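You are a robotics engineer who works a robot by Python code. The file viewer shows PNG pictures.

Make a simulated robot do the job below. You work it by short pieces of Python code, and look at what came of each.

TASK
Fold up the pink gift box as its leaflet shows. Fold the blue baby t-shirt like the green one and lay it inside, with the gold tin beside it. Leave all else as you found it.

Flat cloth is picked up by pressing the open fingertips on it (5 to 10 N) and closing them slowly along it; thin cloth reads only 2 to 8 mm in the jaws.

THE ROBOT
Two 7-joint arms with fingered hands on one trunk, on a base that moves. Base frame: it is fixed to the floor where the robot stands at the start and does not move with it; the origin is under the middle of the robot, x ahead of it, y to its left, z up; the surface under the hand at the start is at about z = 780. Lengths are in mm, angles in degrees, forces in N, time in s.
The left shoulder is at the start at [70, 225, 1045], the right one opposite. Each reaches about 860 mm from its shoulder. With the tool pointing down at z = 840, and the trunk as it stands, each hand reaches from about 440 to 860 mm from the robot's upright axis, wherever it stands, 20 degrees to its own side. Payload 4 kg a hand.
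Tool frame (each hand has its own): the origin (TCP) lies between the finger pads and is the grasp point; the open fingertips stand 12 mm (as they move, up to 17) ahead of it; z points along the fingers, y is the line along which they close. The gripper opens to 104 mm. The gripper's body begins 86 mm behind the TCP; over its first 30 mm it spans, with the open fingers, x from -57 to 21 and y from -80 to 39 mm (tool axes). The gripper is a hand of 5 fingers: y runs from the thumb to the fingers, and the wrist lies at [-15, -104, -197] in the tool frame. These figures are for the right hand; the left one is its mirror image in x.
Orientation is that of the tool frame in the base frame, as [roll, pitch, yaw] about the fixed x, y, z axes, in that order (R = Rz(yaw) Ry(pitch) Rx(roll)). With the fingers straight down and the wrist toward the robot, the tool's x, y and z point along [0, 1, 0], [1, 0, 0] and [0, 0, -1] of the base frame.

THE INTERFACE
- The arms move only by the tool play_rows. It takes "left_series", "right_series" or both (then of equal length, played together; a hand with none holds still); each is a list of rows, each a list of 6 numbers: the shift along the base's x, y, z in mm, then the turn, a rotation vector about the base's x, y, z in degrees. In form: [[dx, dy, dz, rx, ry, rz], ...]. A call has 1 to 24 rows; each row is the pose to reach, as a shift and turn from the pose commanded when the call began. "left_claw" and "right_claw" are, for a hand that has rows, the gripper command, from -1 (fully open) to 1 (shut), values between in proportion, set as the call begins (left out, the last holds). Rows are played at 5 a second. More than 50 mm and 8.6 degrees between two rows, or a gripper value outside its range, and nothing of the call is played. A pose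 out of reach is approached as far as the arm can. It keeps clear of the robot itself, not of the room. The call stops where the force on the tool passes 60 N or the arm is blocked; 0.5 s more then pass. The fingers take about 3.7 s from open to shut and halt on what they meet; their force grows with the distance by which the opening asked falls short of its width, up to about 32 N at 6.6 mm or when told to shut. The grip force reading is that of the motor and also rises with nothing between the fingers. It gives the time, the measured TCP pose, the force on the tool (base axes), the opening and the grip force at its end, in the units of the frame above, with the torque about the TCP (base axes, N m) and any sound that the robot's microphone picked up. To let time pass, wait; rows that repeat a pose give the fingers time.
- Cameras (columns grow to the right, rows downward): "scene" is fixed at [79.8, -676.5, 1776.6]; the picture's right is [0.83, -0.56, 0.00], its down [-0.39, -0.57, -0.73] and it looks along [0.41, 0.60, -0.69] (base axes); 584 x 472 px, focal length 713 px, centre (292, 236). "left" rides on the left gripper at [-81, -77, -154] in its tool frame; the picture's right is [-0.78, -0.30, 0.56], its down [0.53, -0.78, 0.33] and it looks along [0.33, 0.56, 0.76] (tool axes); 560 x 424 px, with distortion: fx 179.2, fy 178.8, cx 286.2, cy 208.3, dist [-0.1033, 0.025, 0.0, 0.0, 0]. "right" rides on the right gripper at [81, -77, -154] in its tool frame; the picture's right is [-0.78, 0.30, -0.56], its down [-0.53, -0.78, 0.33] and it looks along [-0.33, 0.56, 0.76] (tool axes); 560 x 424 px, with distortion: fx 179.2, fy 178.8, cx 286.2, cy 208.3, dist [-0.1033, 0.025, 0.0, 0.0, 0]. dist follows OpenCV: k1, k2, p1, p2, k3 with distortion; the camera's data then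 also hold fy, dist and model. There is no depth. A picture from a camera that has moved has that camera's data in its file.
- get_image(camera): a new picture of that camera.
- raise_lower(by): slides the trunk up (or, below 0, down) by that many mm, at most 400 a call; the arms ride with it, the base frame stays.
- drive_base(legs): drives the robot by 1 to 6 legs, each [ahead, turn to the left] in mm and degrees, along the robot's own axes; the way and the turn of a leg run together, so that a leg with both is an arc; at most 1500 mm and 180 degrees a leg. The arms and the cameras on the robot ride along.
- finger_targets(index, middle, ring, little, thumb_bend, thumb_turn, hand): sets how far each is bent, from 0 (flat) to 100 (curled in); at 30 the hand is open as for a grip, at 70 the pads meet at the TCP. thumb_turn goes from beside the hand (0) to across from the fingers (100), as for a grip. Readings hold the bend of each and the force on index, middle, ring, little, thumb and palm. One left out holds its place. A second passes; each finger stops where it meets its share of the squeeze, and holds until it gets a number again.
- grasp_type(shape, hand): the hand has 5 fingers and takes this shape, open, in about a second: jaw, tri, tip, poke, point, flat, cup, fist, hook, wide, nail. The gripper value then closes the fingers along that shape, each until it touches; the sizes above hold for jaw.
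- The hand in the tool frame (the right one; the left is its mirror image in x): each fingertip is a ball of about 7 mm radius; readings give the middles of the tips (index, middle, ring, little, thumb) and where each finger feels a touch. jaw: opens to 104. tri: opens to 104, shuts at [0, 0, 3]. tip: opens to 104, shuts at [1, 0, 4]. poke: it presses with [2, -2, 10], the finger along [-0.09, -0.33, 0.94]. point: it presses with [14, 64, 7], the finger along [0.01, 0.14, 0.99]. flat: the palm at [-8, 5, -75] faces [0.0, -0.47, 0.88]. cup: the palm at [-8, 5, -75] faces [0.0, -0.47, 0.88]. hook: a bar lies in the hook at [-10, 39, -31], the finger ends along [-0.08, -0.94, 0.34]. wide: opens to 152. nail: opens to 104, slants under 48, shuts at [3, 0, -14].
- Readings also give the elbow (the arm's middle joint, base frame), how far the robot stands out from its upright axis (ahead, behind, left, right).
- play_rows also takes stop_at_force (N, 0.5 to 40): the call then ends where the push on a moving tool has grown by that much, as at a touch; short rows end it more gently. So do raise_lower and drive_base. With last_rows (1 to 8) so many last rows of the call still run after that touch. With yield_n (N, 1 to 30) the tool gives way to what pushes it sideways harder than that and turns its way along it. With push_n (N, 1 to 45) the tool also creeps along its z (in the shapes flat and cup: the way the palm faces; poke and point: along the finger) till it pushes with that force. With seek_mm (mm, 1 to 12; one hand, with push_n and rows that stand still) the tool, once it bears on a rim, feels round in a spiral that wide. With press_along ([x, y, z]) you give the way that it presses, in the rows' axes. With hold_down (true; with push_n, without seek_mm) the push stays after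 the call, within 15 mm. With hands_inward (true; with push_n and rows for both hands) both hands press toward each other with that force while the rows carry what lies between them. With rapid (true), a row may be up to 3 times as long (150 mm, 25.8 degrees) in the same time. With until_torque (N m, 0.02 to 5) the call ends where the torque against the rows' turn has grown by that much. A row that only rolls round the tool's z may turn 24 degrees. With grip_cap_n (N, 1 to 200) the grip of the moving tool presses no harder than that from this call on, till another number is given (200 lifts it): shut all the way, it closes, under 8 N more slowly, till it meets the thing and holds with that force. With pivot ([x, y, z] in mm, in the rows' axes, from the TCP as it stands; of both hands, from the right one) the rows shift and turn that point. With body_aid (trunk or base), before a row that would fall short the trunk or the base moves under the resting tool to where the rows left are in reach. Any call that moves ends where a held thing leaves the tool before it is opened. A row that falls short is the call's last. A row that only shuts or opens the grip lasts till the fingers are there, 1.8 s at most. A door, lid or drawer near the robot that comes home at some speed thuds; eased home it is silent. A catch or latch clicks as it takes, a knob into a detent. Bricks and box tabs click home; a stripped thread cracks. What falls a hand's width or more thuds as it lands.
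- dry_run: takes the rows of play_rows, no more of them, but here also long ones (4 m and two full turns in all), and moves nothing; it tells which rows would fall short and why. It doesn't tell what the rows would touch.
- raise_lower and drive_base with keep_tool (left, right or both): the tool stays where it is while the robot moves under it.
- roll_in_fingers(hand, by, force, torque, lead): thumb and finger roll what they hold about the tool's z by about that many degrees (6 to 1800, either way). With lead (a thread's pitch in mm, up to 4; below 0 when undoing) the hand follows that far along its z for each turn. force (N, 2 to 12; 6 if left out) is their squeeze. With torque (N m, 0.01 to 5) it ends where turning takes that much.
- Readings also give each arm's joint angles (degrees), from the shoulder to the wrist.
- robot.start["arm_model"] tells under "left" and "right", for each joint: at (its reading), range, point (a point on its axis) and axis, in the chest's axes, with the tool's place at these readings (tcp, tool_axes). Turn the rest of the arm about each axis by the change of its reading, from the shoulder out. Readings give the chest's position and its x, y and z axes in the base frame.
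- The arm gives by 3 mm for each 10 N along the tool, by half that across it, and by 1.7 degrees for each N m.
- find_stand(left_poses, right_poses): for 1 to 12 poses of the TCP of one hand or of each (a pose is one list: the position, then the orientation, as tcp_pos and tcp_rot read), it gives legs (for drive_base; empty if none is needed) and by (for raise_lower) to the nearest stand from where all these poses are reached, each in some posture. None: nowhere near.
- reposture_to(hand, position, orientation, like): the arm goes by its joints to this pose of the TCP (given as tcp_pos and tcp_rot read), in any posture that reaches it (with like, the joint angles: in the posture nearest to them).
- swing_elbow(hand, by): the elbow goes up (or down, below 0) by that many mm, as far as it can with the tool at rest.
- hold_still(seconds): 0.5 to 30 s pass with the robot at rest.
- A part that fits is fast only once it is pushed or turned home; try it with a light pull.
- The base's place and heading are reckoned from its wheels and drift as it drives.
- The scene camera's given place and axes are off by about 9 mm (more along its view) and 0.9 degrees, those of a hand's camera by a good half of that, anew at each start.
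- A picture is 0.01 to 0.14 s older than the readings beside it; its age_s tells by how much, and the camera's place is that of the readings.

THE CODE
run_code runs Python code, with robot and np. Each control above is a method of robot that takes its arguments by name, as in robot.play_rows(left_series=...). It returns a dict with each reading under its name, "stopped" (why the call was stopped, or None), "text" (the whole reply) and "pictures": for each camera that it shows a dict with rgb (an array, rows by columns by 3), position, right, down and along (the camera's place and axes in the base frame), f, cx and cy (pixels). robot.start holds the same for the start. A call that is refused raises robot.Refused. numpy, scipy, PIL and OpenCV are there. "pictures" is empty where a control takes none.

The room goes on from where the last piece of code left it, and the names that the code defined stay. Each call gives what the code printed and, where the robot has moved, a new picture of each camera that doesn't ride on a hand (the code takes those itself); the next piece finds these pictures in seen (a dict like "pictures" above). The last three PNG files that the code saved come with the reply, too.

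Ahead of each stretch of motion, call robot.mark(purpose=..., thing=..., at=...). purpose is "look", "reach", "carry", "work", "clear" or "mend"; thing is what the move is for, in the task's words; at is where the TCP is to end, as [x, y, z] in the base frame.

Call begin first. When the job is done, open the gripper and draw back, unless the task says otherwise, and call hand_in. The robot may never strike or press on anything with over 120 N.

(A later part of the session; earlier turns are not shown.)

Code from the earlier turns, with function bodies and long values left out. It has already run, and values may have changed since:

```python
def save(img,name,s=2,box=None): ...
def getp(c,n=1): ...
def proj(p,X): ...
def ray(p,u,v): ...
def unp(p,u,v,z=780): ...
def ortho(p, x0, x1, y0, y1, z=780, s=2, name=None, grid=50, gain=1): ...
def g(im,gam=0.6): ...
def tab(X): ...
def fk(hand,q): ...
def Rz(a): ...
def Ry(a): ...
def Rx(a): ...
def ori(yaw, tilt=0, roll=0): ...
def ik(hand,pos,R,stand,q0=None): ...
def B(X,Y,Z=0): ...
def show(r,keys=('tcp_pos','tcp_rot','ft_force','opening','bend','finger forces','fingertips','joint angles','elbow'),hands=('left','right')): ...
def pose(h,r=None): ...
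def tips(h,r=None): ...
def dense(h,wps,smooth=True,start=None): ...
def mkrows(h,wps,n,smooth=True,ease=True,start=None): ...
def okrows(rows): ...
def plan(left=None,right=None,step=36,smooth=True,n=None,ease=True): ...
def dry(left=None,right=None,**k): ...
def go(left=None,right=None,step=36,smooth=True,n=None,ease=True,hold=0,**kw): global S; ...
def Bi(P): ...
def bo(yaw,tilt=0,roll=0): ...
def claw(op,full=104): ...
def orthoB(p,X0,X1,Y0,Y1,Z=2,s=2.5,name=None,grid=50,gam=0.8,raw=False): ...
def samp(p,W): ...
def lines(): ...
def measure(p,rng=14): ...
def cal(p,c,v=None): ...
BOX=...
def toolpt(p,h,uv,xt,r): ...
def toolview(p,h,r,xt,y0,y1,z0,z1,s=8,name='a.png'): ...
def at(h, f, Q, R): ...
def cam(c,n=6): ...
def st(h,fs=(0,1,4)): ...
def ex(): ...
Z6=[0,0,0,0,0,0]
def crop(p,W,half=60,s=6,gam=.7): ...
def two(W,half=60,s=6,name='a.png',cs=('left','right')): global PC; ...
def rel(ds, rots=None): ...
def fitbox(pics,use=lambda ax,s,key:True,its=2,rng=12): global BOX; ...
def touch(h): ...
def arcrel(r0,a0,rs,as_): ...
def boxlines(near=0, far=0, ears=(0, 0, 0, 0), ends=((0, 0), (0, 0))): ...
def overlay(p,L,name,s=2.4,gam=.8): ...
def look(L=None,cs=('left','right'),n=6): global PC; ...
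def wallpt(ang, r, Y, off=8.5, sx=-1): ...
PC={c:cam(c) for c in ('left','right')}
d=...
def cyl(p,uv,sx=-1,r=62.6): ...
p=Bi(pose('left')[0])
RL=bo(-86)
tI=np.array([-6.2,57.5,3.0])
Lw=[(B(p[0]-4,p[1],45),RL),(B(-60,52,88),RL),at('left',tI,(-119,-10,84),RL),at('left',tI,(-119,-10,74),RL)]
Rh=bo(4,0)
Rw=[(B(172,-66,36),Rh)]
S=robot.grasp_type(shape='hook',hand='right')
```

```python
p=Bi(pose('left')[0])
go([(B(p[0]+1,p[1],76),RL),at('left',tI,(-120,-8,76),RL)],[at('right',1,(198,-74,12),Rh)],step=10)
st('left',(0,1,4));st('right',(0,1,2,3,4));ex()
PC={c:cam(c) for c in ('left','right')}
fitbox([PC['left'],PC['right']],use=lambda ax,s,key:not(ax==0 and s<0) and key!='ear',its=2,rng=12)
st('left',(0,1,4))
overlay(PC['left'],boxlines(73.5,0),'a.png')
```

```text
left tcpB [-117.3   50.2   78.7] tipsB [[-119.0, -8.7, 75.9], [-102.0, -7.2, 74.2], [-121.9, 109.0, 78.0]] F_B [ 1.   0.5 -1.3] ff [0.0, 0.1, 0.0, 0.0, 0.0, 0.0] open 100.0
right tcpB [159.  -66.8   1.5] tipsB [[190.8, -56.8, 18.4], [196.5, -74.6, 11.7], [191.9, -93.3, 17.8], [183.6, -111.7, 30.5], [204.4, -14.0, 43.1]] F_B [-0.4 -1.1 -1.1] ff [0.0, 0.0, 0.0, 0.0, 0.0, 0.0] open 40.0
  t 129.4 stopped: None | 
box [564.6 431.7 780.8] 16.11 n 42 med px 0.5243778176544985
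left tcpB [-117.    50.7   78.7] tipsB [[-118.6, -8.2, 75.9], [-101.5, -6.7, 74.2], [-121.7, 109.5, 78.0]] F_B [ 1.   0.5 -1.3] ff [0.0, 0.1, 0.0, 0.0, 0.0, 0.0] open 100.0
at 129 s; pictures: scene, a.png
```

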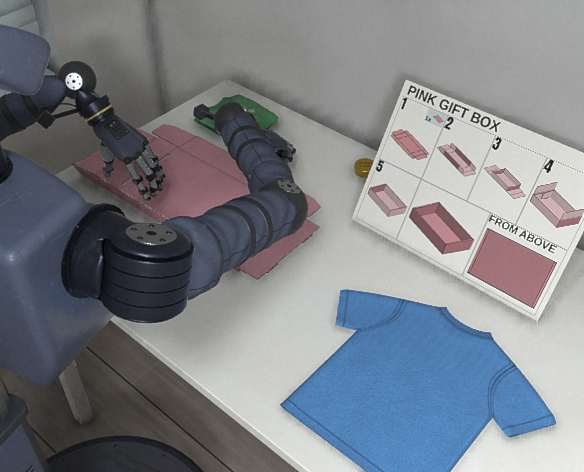

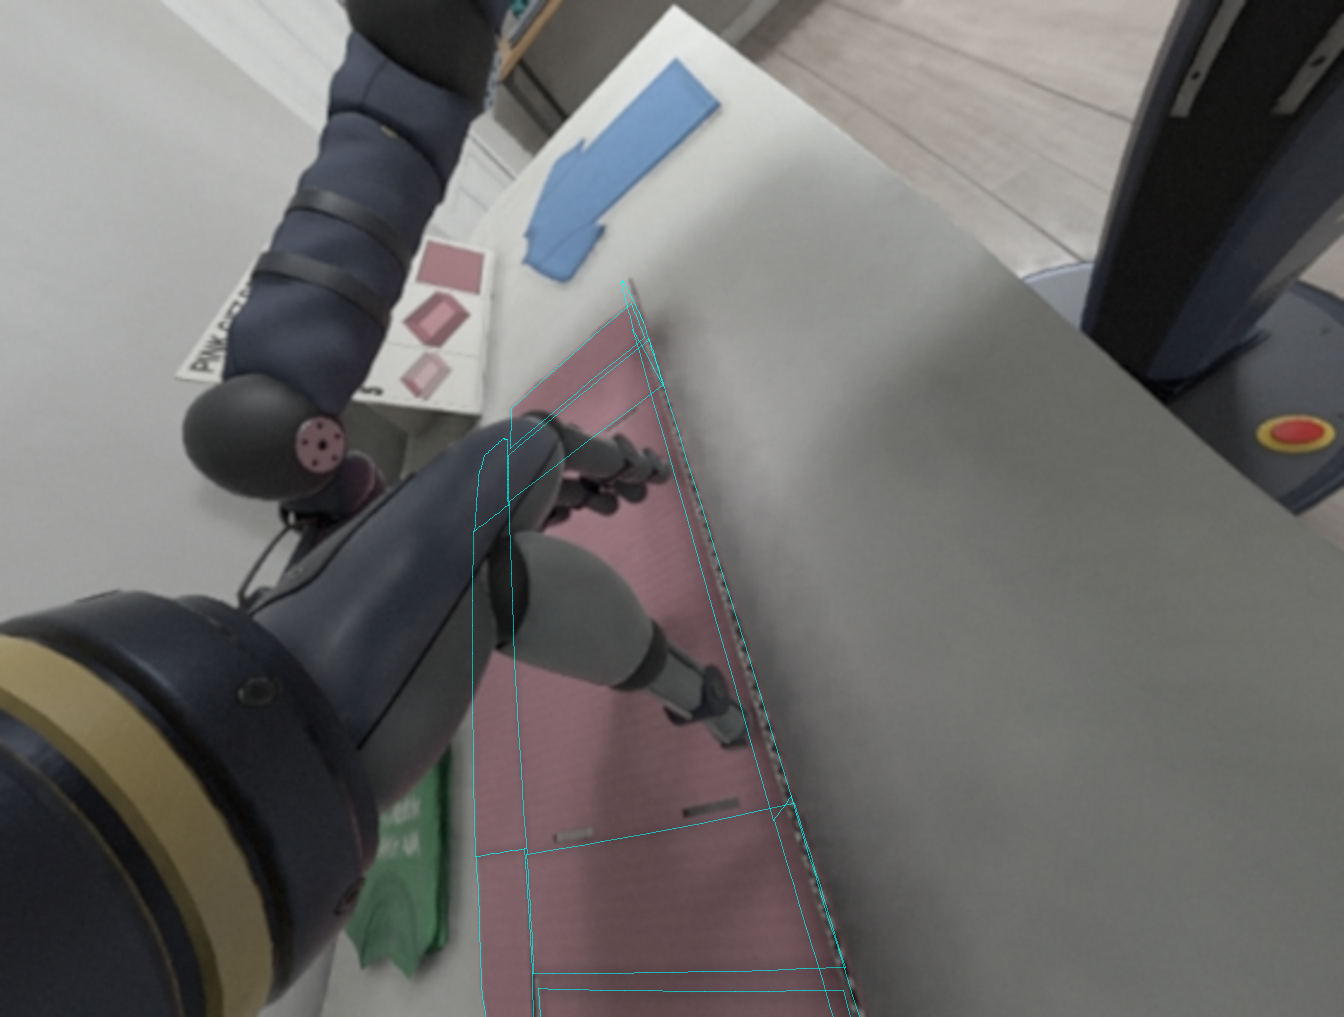

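```python
E=[Bi(unp(PC['left'],u/2.4,v/2.4,BOX['c'][2]+60.3)) for u,v in [(762,722),(722,592),(684,475),(812,870)]]
print(np.round(E,1))
k=np.polyfit([e[1] for e in E],[e[0] for e in E],1)
T=Bi(tips('left')); dx=np.mean([np.polyval(k,T[i][1])-T[i][0] for i in (0,4)])-0.5
print(dx,[np.polyval(k,T[i][1])-T[i][0] for i in (0,4)])
robot.mark(purpose='work',thing='pink gift box, tip the blank',at=B(-133,50,58).round().tolist())
S=robot.play_rows(left_series=rel([[dx,0,-4],[dx,0,-9],[dx-2,0,-12],[dx-5,0,-15],[dx-8,0,-18],[dx-11,0,-21]]))
st('left',(0,1,4));touch('left');ex()
look(boxlines(73.5,0))
```

```text
[[-126.   112.2   60.3]
 [-125.8   57.1   60.3]
 [-124.4  -10.    60.3]
 [-127.8  161.5   60.3]]
-5.8454622915777605 [np.float64(-5.8280611583737), np.float64(-4.862863424781821)]
left tcpB [-134.    50.3   58.7] tipsB [[-135.6, -8.6, 56.2], [-118.5, -7.1, 54.5], [-138.7, 109.1, 57.7]] F_B [-0.5  1.   3.4] ff [2.5, 0.0, 0.0, 0.0, 0.2, 0.1] open 100.0
left_touch: [[-7.6, 58.9, 7.2], -, -, -, -] B: [[-137.2, -9.1, 51.9]]
  t 131.1 stopped: None |
at 131 s; pictures: scene, a.png, b.png
```

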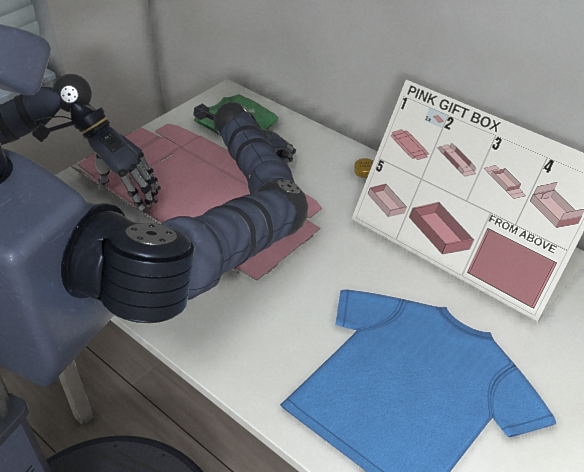

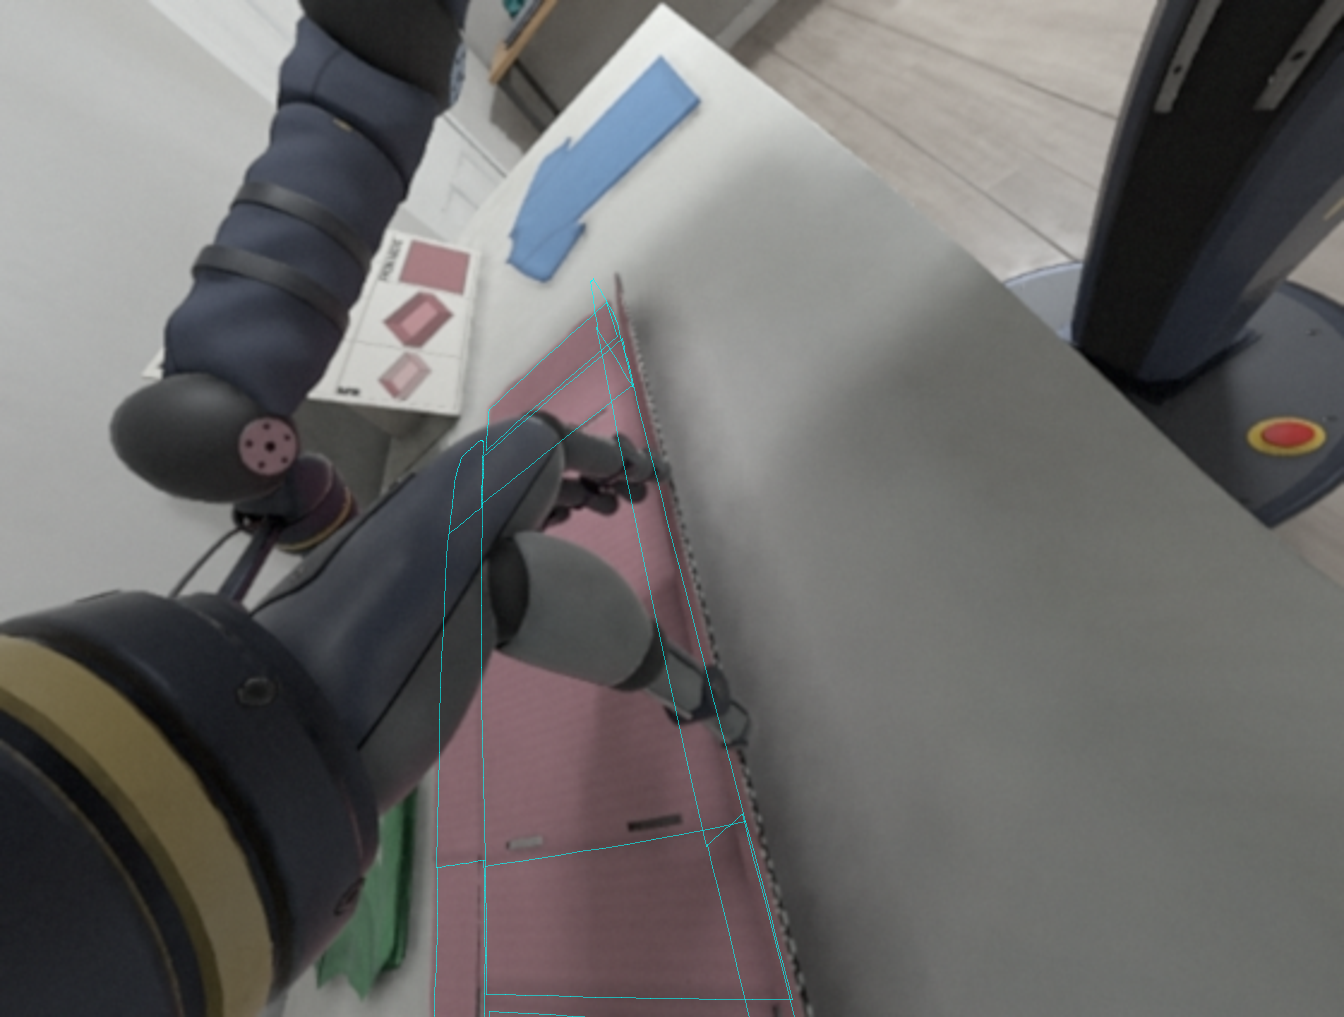

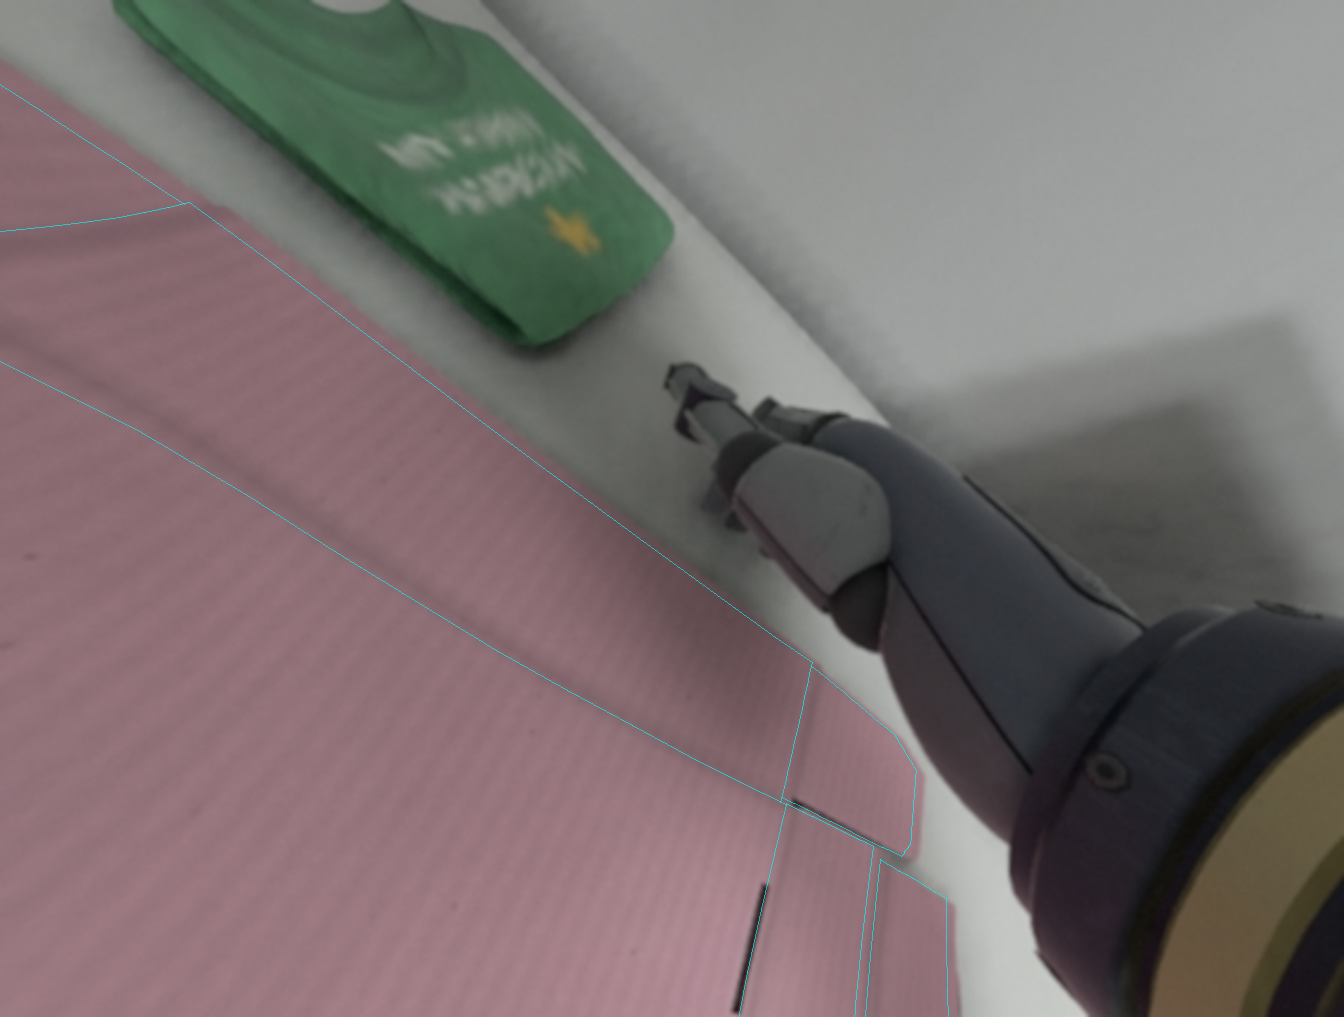

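```python
S=robot.play_rows(left_series=rel([[-3.5,0,-3],[-7,0,-6],[-10,0,-9.5]]))
st('left',(0,1,4));touch('left');ex()
look(boxlines(43,0),cs=('right','left'))
```

```text
left tcpB [-144.6   49.9   49.5] tipsB [[-145.8, -8.0, 47.1], [-129.2, -7.5, 45.3], [-149.2, 108.7, 48.5]] F_B [0.1 1.  2.3] ff [2.4, 0.1, 0.1, 0.1, 0.2, 0.1] open 99.0
left_touch: [[-5.3, 57.5, 8.4], -, -, -, -] B: [[-145.7, -7.9, 41.5]]
  t 132.2 stopped: None |
at 132 s; pictures: scene, a.png, b.png
```

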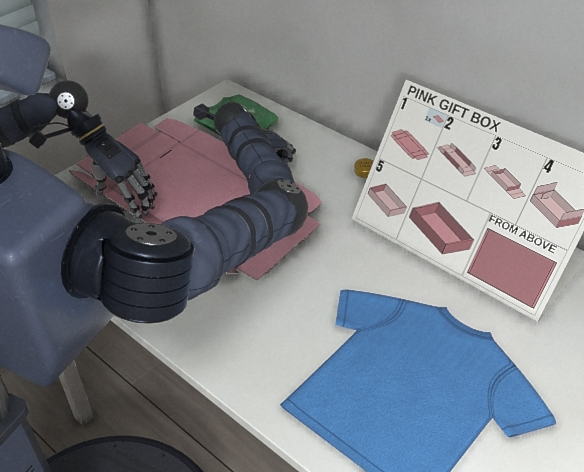

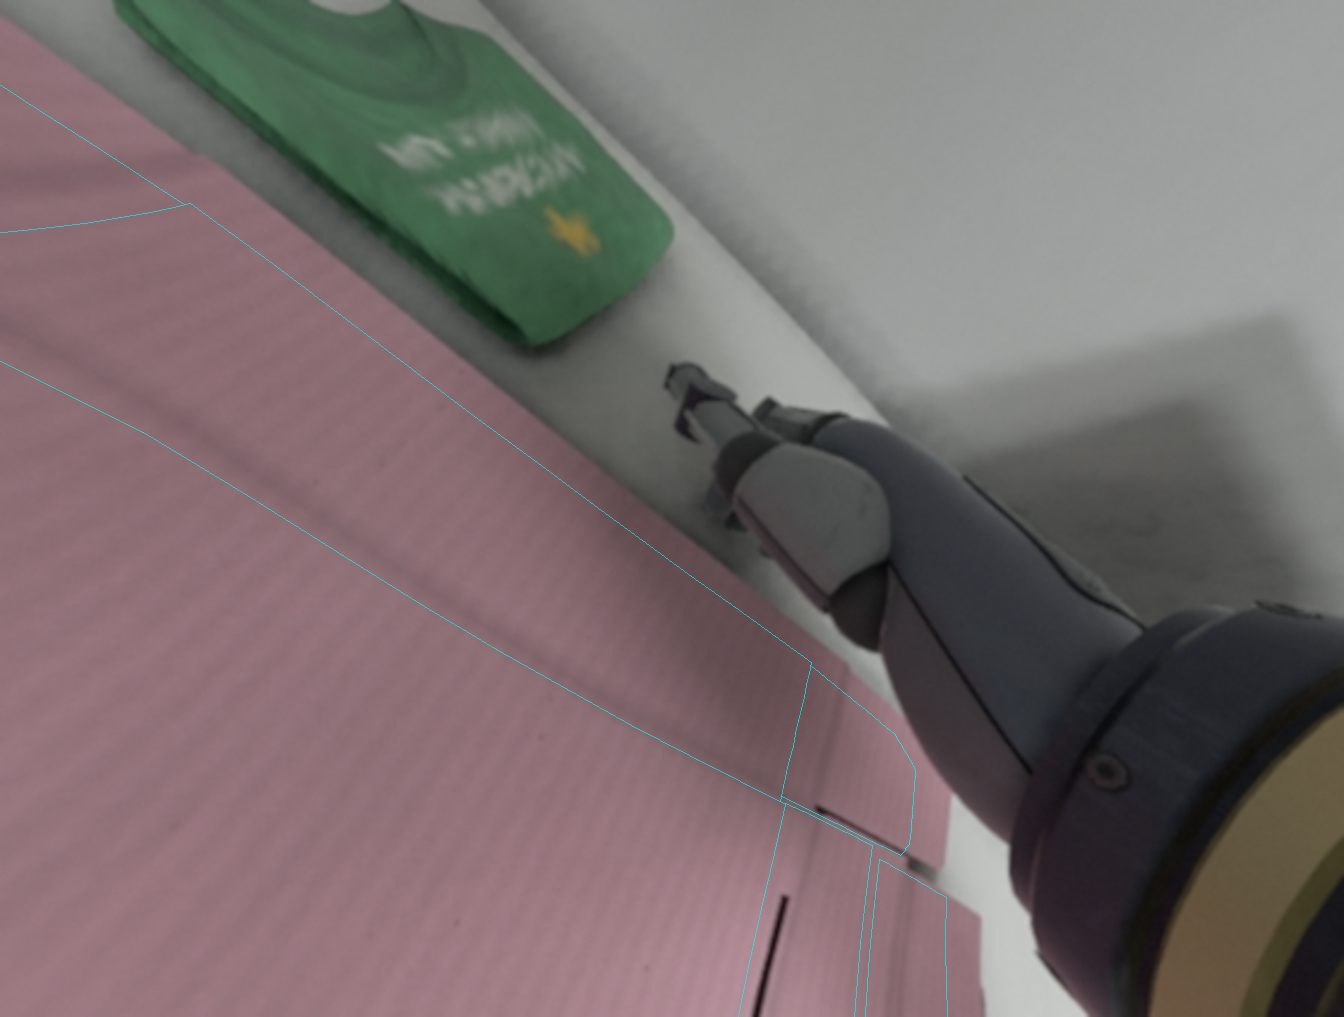

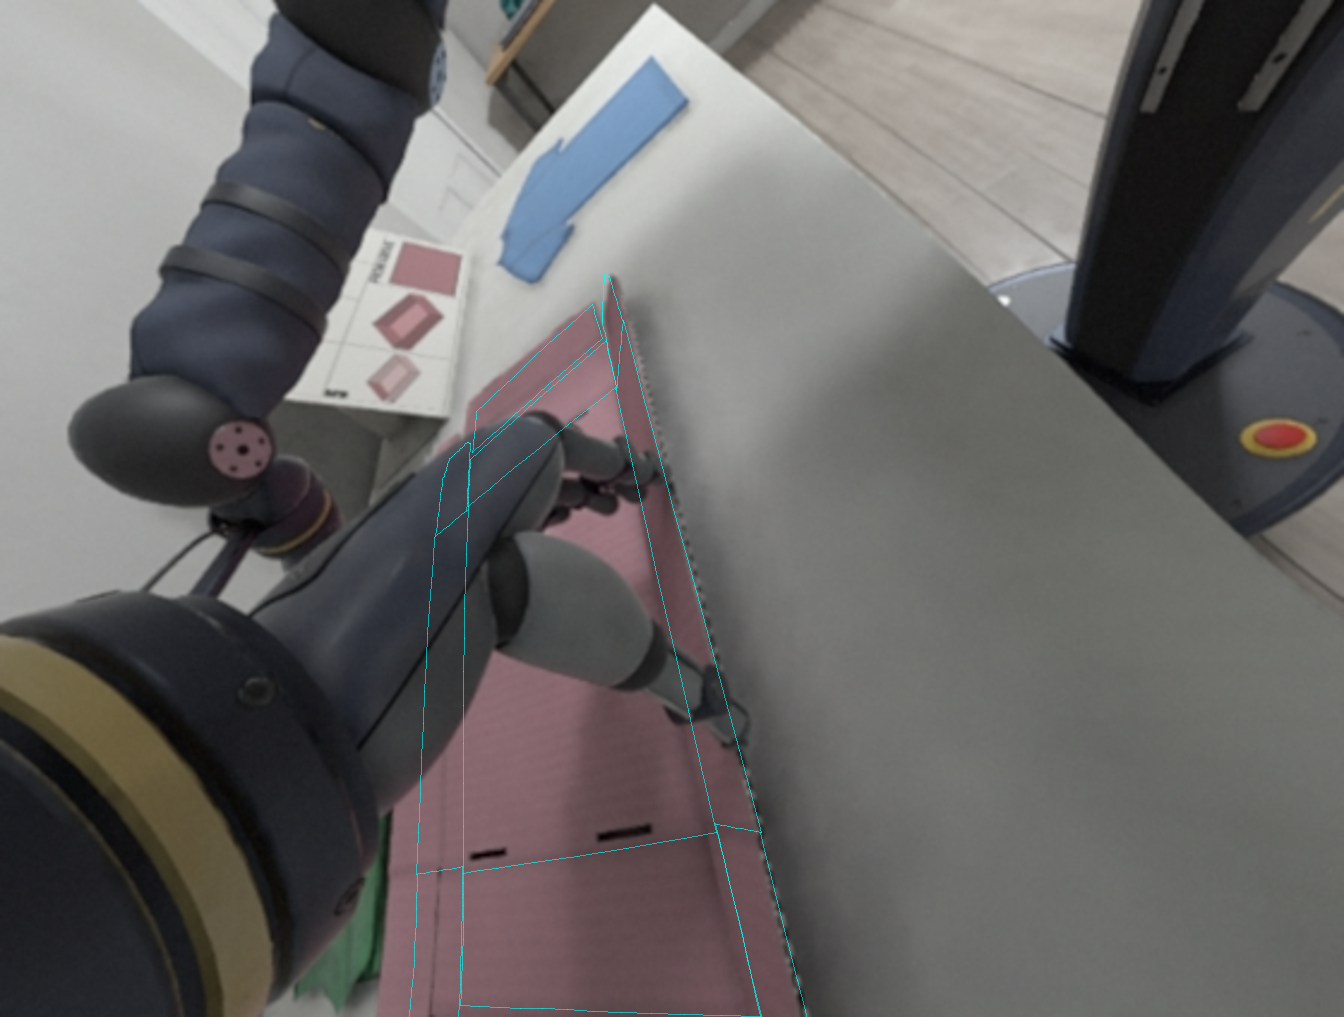

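```python
for z in (10,15,20,25,30,35,40):
    a=Bi(unp(PC['right'],850/2.4,665/2.4,BOX['c'][2]+z)); b=Bi(unp(PC['right'],205/2.4,156/2.4,BOX['c'][2]+z))
    print(z,a.round(1),b.round(1),np.linalg.norm(a-b).round(1))
st('right',(0,1,2,3,4))
```

```text
10 [ 170.5 -161.9   10. ] [175.7 148.8  10. ] 310.8
15 [ 167.3 -155.8   15. ] [172.3 143.8  15. ] 299.6
20 [ 164.1 -149.7   20. ] [168.9 138.7  20. ] 288.5
25 [ 160.9 -143.6   25. ] [165.5 133.7  25. ] 277.3
30 [ 157.6 -137.5   30. ] [162.1 128.6  30. ] 266.1
35 [ 154.4 -131.4   35. ] [158.7 123.5  35. ] 255.0
40 [ 151.2 -125.3   40. ] [155.3 118.5  40. ] 243.8
right tcpB [159.2 -65.7   1.9] tipsB [[191.0, -55.6, 18.7], [196.7, -73.3, 12.0], [192.2, -92.0, 18.1], [183.9, -110.5, 30.9], [204.5, -12.7, 43.5]] F_B [-0.2 -1.2 -1.1] ff [0.0, 0.0, 0.0, 0.1, 0.0, 0.1] open 40.0
at 132 s; pictures: none, as the robot has not moved
```

```python
S=robot.play_rows(left_series=rel([[-1.5,0,-1.8],[-3,0,-3.6]]))
S=robot.finger_targets(little=10,hand='right')
st('left',(0,1,4));st('right',(0,1,2,3,4))
look([[(164,-150,30),(164,140,30)],[(166,-150,19),(166,140,19)]],cs=('right',))
```

```text
left tcpB [-147.3   50.1   45.3] tipsB [[-149.2, -8.5, 42.5], [-132.0, -7.3, 41.0], [-151.9, 108.9, 44.4]] F_B [-0.3  0.6  2.8] ff [1.9, 0.0, 0.0, 0.0, 0.2, 0.1] open 99.8
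right tcpB [159.1 -65.5   1.9] tipsB [[190.9, -55.5, 18.8], [196.6, -73.2, 12.1], [192.1, -91.9, 18.2], [202.7, -110.3, 24.5], [204.3, -12.6, 43.5]] F_B [-0.3 -1.3 -1.1] ff [0.0, 0.1, 0.0, 0.0, 0.0, 0.0] open 36.0
at 134 s; pictures: scene, a.png
```

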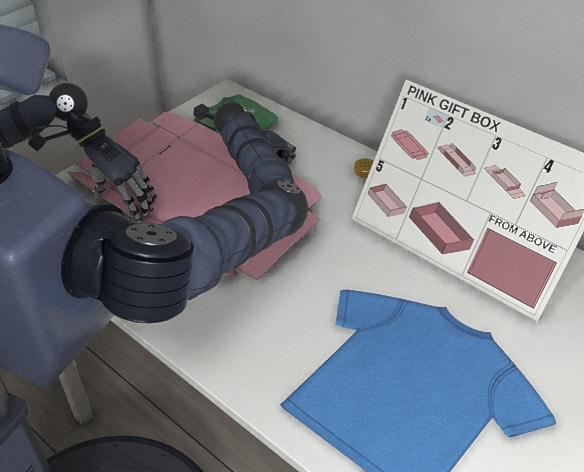

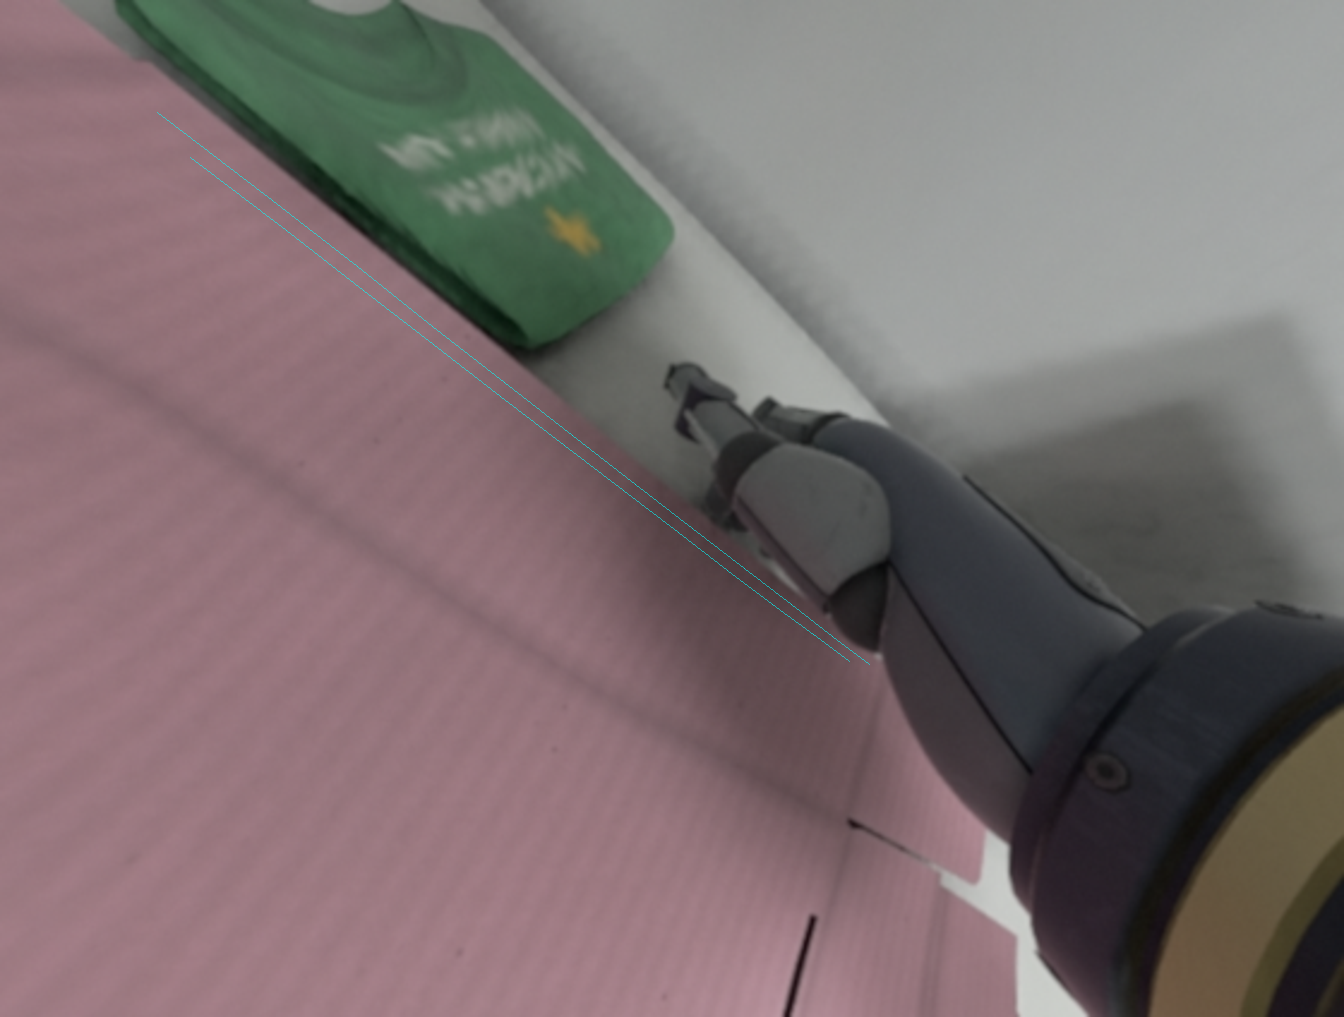

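```python
robot.mark(purpose='reach',thing='pink gift box, hook under the far long wall',at=B(118,-66,1).round().tolist())
S=robot.play_rows(left_series=rel([[1,0,1.2],[1.6,0,2],[1.6,0,2],[1.6,0,2],[1.6,0,2],[1.6,0,2]]),right_series=rel([[-3,0,-.5],[-10,0,-1],[-20,0,-1],[-30,0,-1],[-38,0,-1],[-41,0,-1]]))
st('left',(0,1,4));st('right',(0,1,2,3,4));touch('right');ex()
look([[(164,-150,30),(164,140,30)]],cs=('right',))
```

```text
left tcpB [-146.    50.2   47.4] tipsB [[-147.7, -8.4, 44.4], [-130.5, -7.2, 42.9], [-150.1, 112.0, 47.3]] F_B [ 0.3 -0.2  0.7] ff [0.3, 0.1, 0.0, 0.1, 0.7, 0.1] open 97.8
right tcpB [117.8 -65.1   1.6] tipsB [[151.2, -54.7, 18.4], [155.3, -72.8, 11.7], [150.7, -91.5, 17.8], [191.8, -111.0, 30.1], [163.2, -12.3, 43.3]] F_B [ 0.9 -0.6 -1.7] ff [0.6, 0.0, 0.0, 0.0, 0.1, 0.0] open 35.8
right_touch: [[10.0, 42.7, -26.8], -, -, -, -] B: [[159.8, -52.1, 28.4]]
  t 136.8 stopped: None |
at 137 s; pictures: scene, a.png
```

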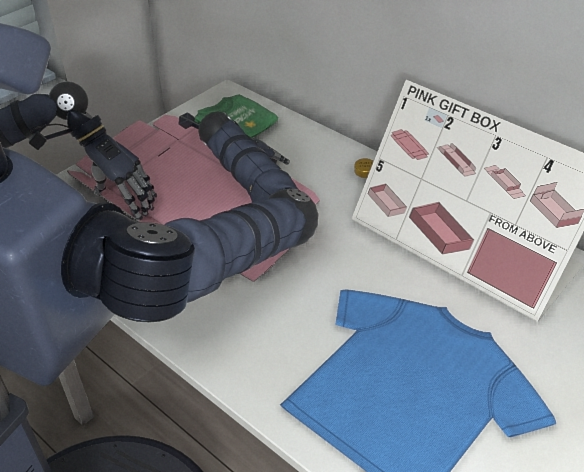

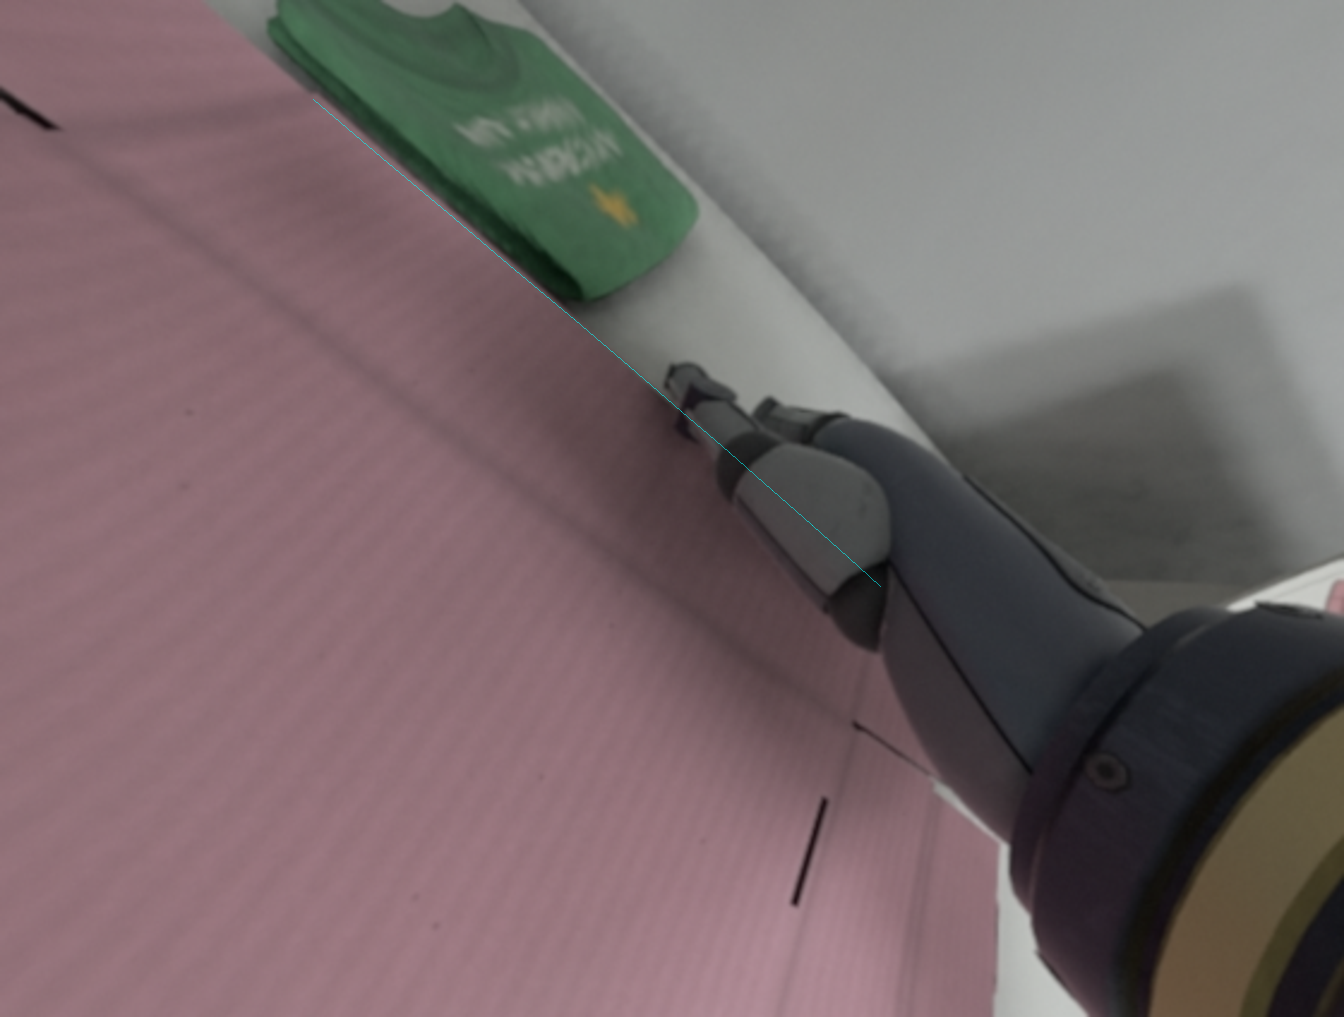

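```python
robot.mark(purpose='reach',thing='pink gift box, hold the base',at=B(-6,58,12).round().tolist())
go([(B(-135,50,62),RL),(B(-122,50,76),RL),(B(-95,52,90),RL),(B(-30,56,70),RL),(B(-6,58,32),RL)],None,step=24)
pr_=pose('right')
go([(B(-6,58,16),RL)],[(pr_[0]+Rz(BOX['h'])@np.array([-4,0,0]),Rh)],step=6)
st('left',(0,1,4));st('right',(0,1,2));touch('right')
pre=pose('left')
S=robot.play_rows(left_series=[Z6]*3,push_n=18,hold_down=True)
st('left',(0,1,4));st('right',(0,1,2));touch('right');ex()
PC={c:cam(c) for c in ('left','right')}
fitbox([PC['left'],PC['right']],use=lambda ax,s,key:key in('a','Yend','wi') or (key=='b' and s>0),its=3,rng=12)
st('right',(0,1,2))
overlay(PC['left'],boxlines(70,25),'a.png');overlay(PC['right'],boxlines(70,25),'b.png')
```

```text
left tcpB [-5.2 58.3 19.6] tipsB [[-7.9, -0.6, 17.8], [10.9, -0.4, 17.5], [-9.7, 117.6, 16.7]] F_B [-1.1  1.3  8.7] ff [0.1, 7.9, 0.1, 0.0, 0.0, 0.0] open 101.0
right tcpB [114.2 -65.5   0.3] tipsB [[147.8, -55.2, 16.4], [151.7, -73.2, 10.3], [147.1, -91.9, 16.5]] F_B [ 3.  -1.8 -4.5] ff [4.0, 0.0, 0.5, 0.0, 0.1, 0.0] open 36.0
right_touch: [[9.1, 44.1, -24.8], -, [-29.0, 40.0, -24.9], -, -] B: [[157.7, -53.3, 24.8], [156.3, -91.5, 25.0]]
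left tcpB [-4.9 58.1 16.2] tipsB [[-7.6, -0.9, 14.9], [11.0, -0.4, 13.4], [-9.4, 117.3, 12.8]] F_B [-3.2  2.7 13. ] ff [0.1, 12.2, 0.0, 0.0, 0.2, 0.0] open 101.8
right tcpB [113.4 -65.5  -1.1] tipsB [[147.1, -55.3, 14.9], [151.0, -73.4, 8.7], [148.0, -91.1, 14.9]] F_B [ 3.6 -1.7 -7.3] ff [5.4, 0.0, 1.1, 0.1, 0.0, 0.1] open 36.0
right_touch: [[8.9, 43.7, -25.6], -, [-28.7, 37.5, -24.2], -, -] B: [[156.7, -53.6, 24.1], [153.1, -91.6, 22.7]]
  t 141.3 stopped: None | 
box [563.8 430.4 780.8] 14.56 n 21 med px 0.7445054276944812
right tcpB [116.3 -61.4  -1.1] tipsB [[149.6, -50.3, 14.9], [154.0, -68.2, 8.7], [151.5, -86.1, 14.9]] F_B [ 3.6 -1.6 -7.3] ff [5.4, 0.0, 1.1, 0.1, 0.0, 0.1] open 36.0
at 141 s; pictures: scene, a.png, b.png
```

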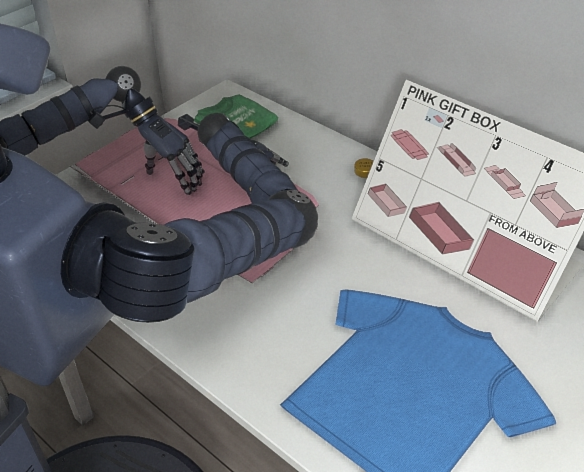

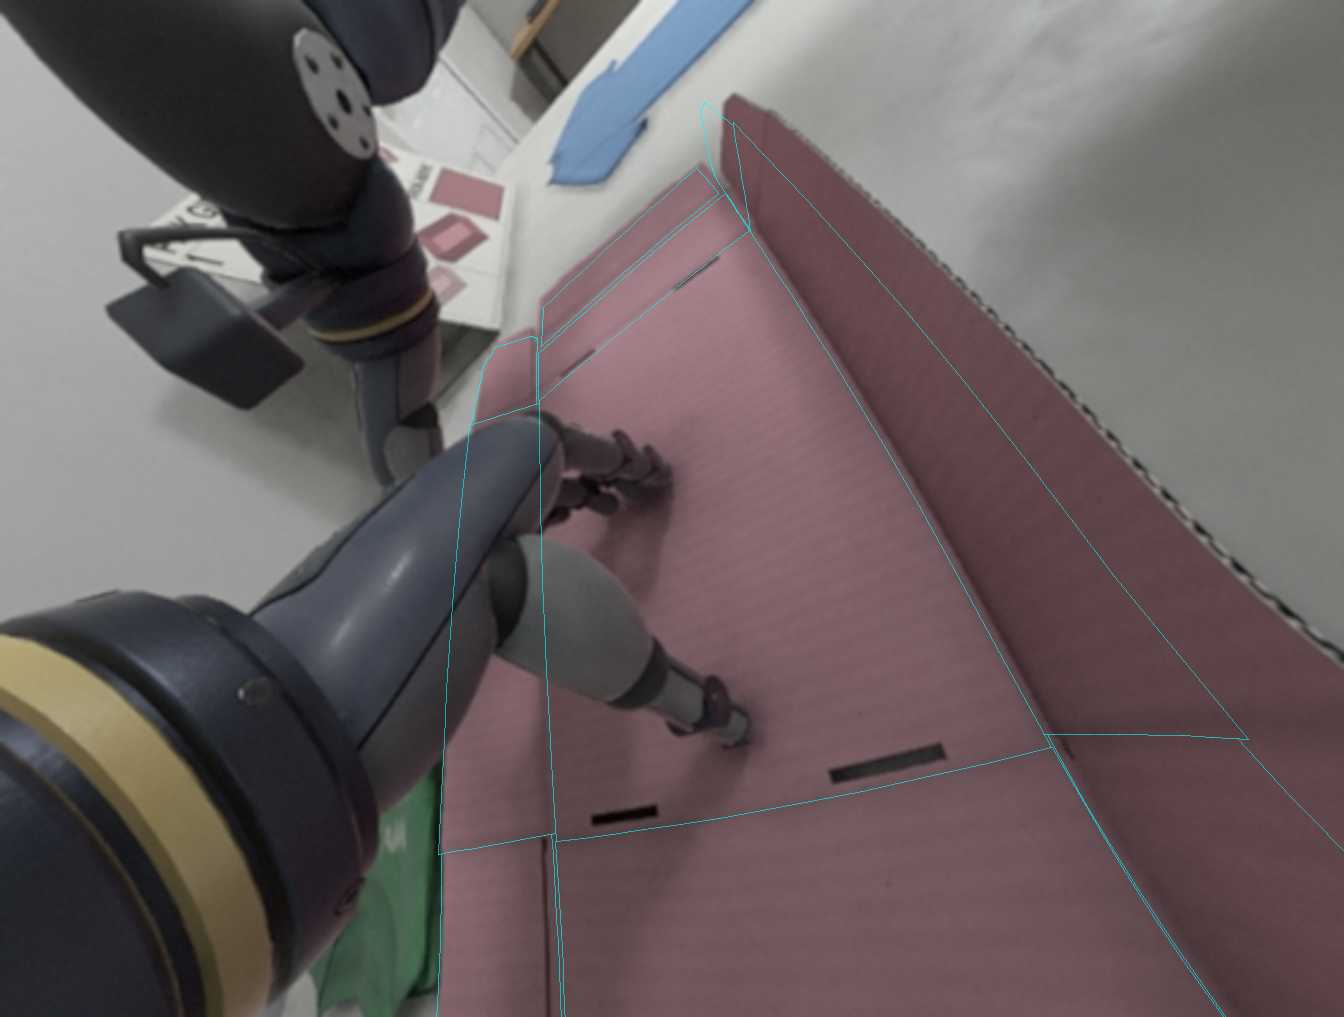

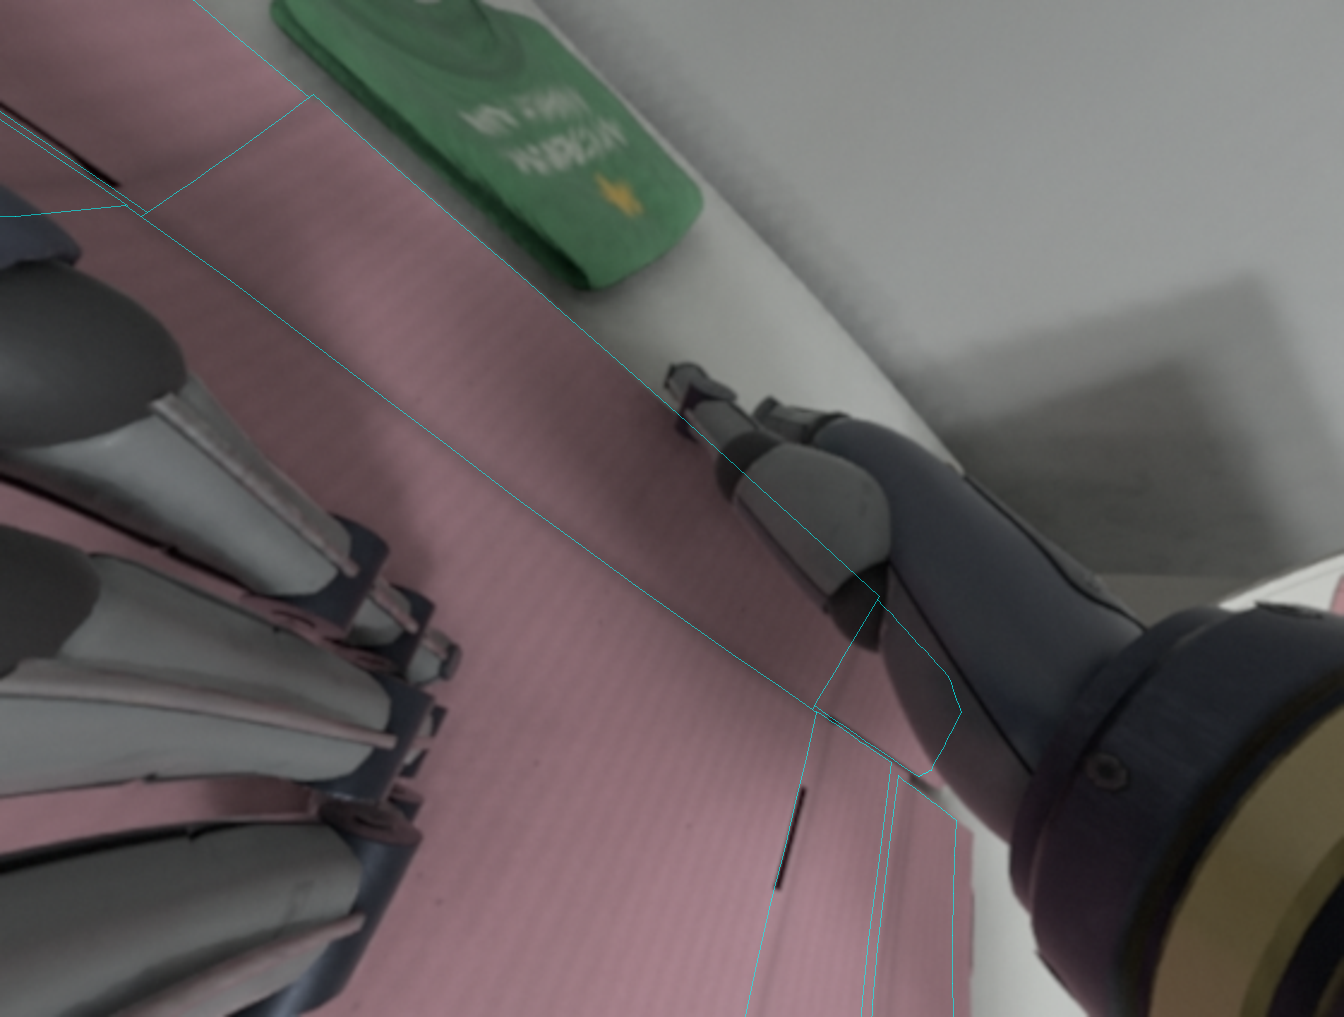

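```python
robot.mark(purpose='work',thing='pink gift box, fold the far long wall up',at=B(48,-62,34).round().tolist())
d=arcrel(50.5,19.5,[50.5,50.5,51,51,51,51,51,51],[25,33,42,52,62,72,82,90])
S=robot.play_rows(right_series=rel(np.c_[-d[:,0],0*d[:,0],d[:,1]]))
st('left',(0,1,4));st('right',(0,1,2));touch('right');ex()
PC={c:cam(c) for c in ('left','right')}
fitbox([PC['left'],PC['right']],use=lambda ax,s,key:key in('a','Yend','wi'),its=3,rng=12)
st('right',(0,1,2))
overlay(PC['left'],boxlines(50,90),'a.png');overlay(PC['right'],boxlines(50,90),'b.png')
```

```text
left tcpB [-6.2 57.8 11.6] tipsB [[-7.7, -1.2, 10.5], [9.7, -0.9, 9.3], [-12.0, 117.9, 8.4]] F_B [-5.3  3.1 15.9] ff [0.0, 13.8, 0.0, 0.0, 2.0, 0.0] open 95.2
right tcpB [ 69.6 -61.8  35.3] tipsB [[104.7, -50.5, 50.5], [107.2, -68.7, 45.4], [104.2, -87.6, 50.9]] F_B [ 5.6 -3.  -5.4] ff [4.5, 0.0, 1.4, 0.0, 0.1, 0.1] open 36.0
right_touch: [[8.5, 32.7, -14.9], -, [-28.7, 26.8, -16.2], -, -] B: [[101.4, -50.3, 50.1], [99.0, -87.9, 51.4]]
  t 143.3 stopped: None | 
box [622.1 442.7 780.8] 13.53 n 9 med px 0.1799960541271024
right tcpB [ 11.2 -58.8  35.3] tipsB [[46.1, -46.8, 50.5], [48.9, -65.0, 45.4], [46.3, -84.0, 50.9]] F_B [ 5.7 -2.9 -5.4] ff [4.5, 0.0, 1.4, 0.0, 0.1, 0.1] open 36.0
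at 145 s; pictures: scene, a.png, b.png
```

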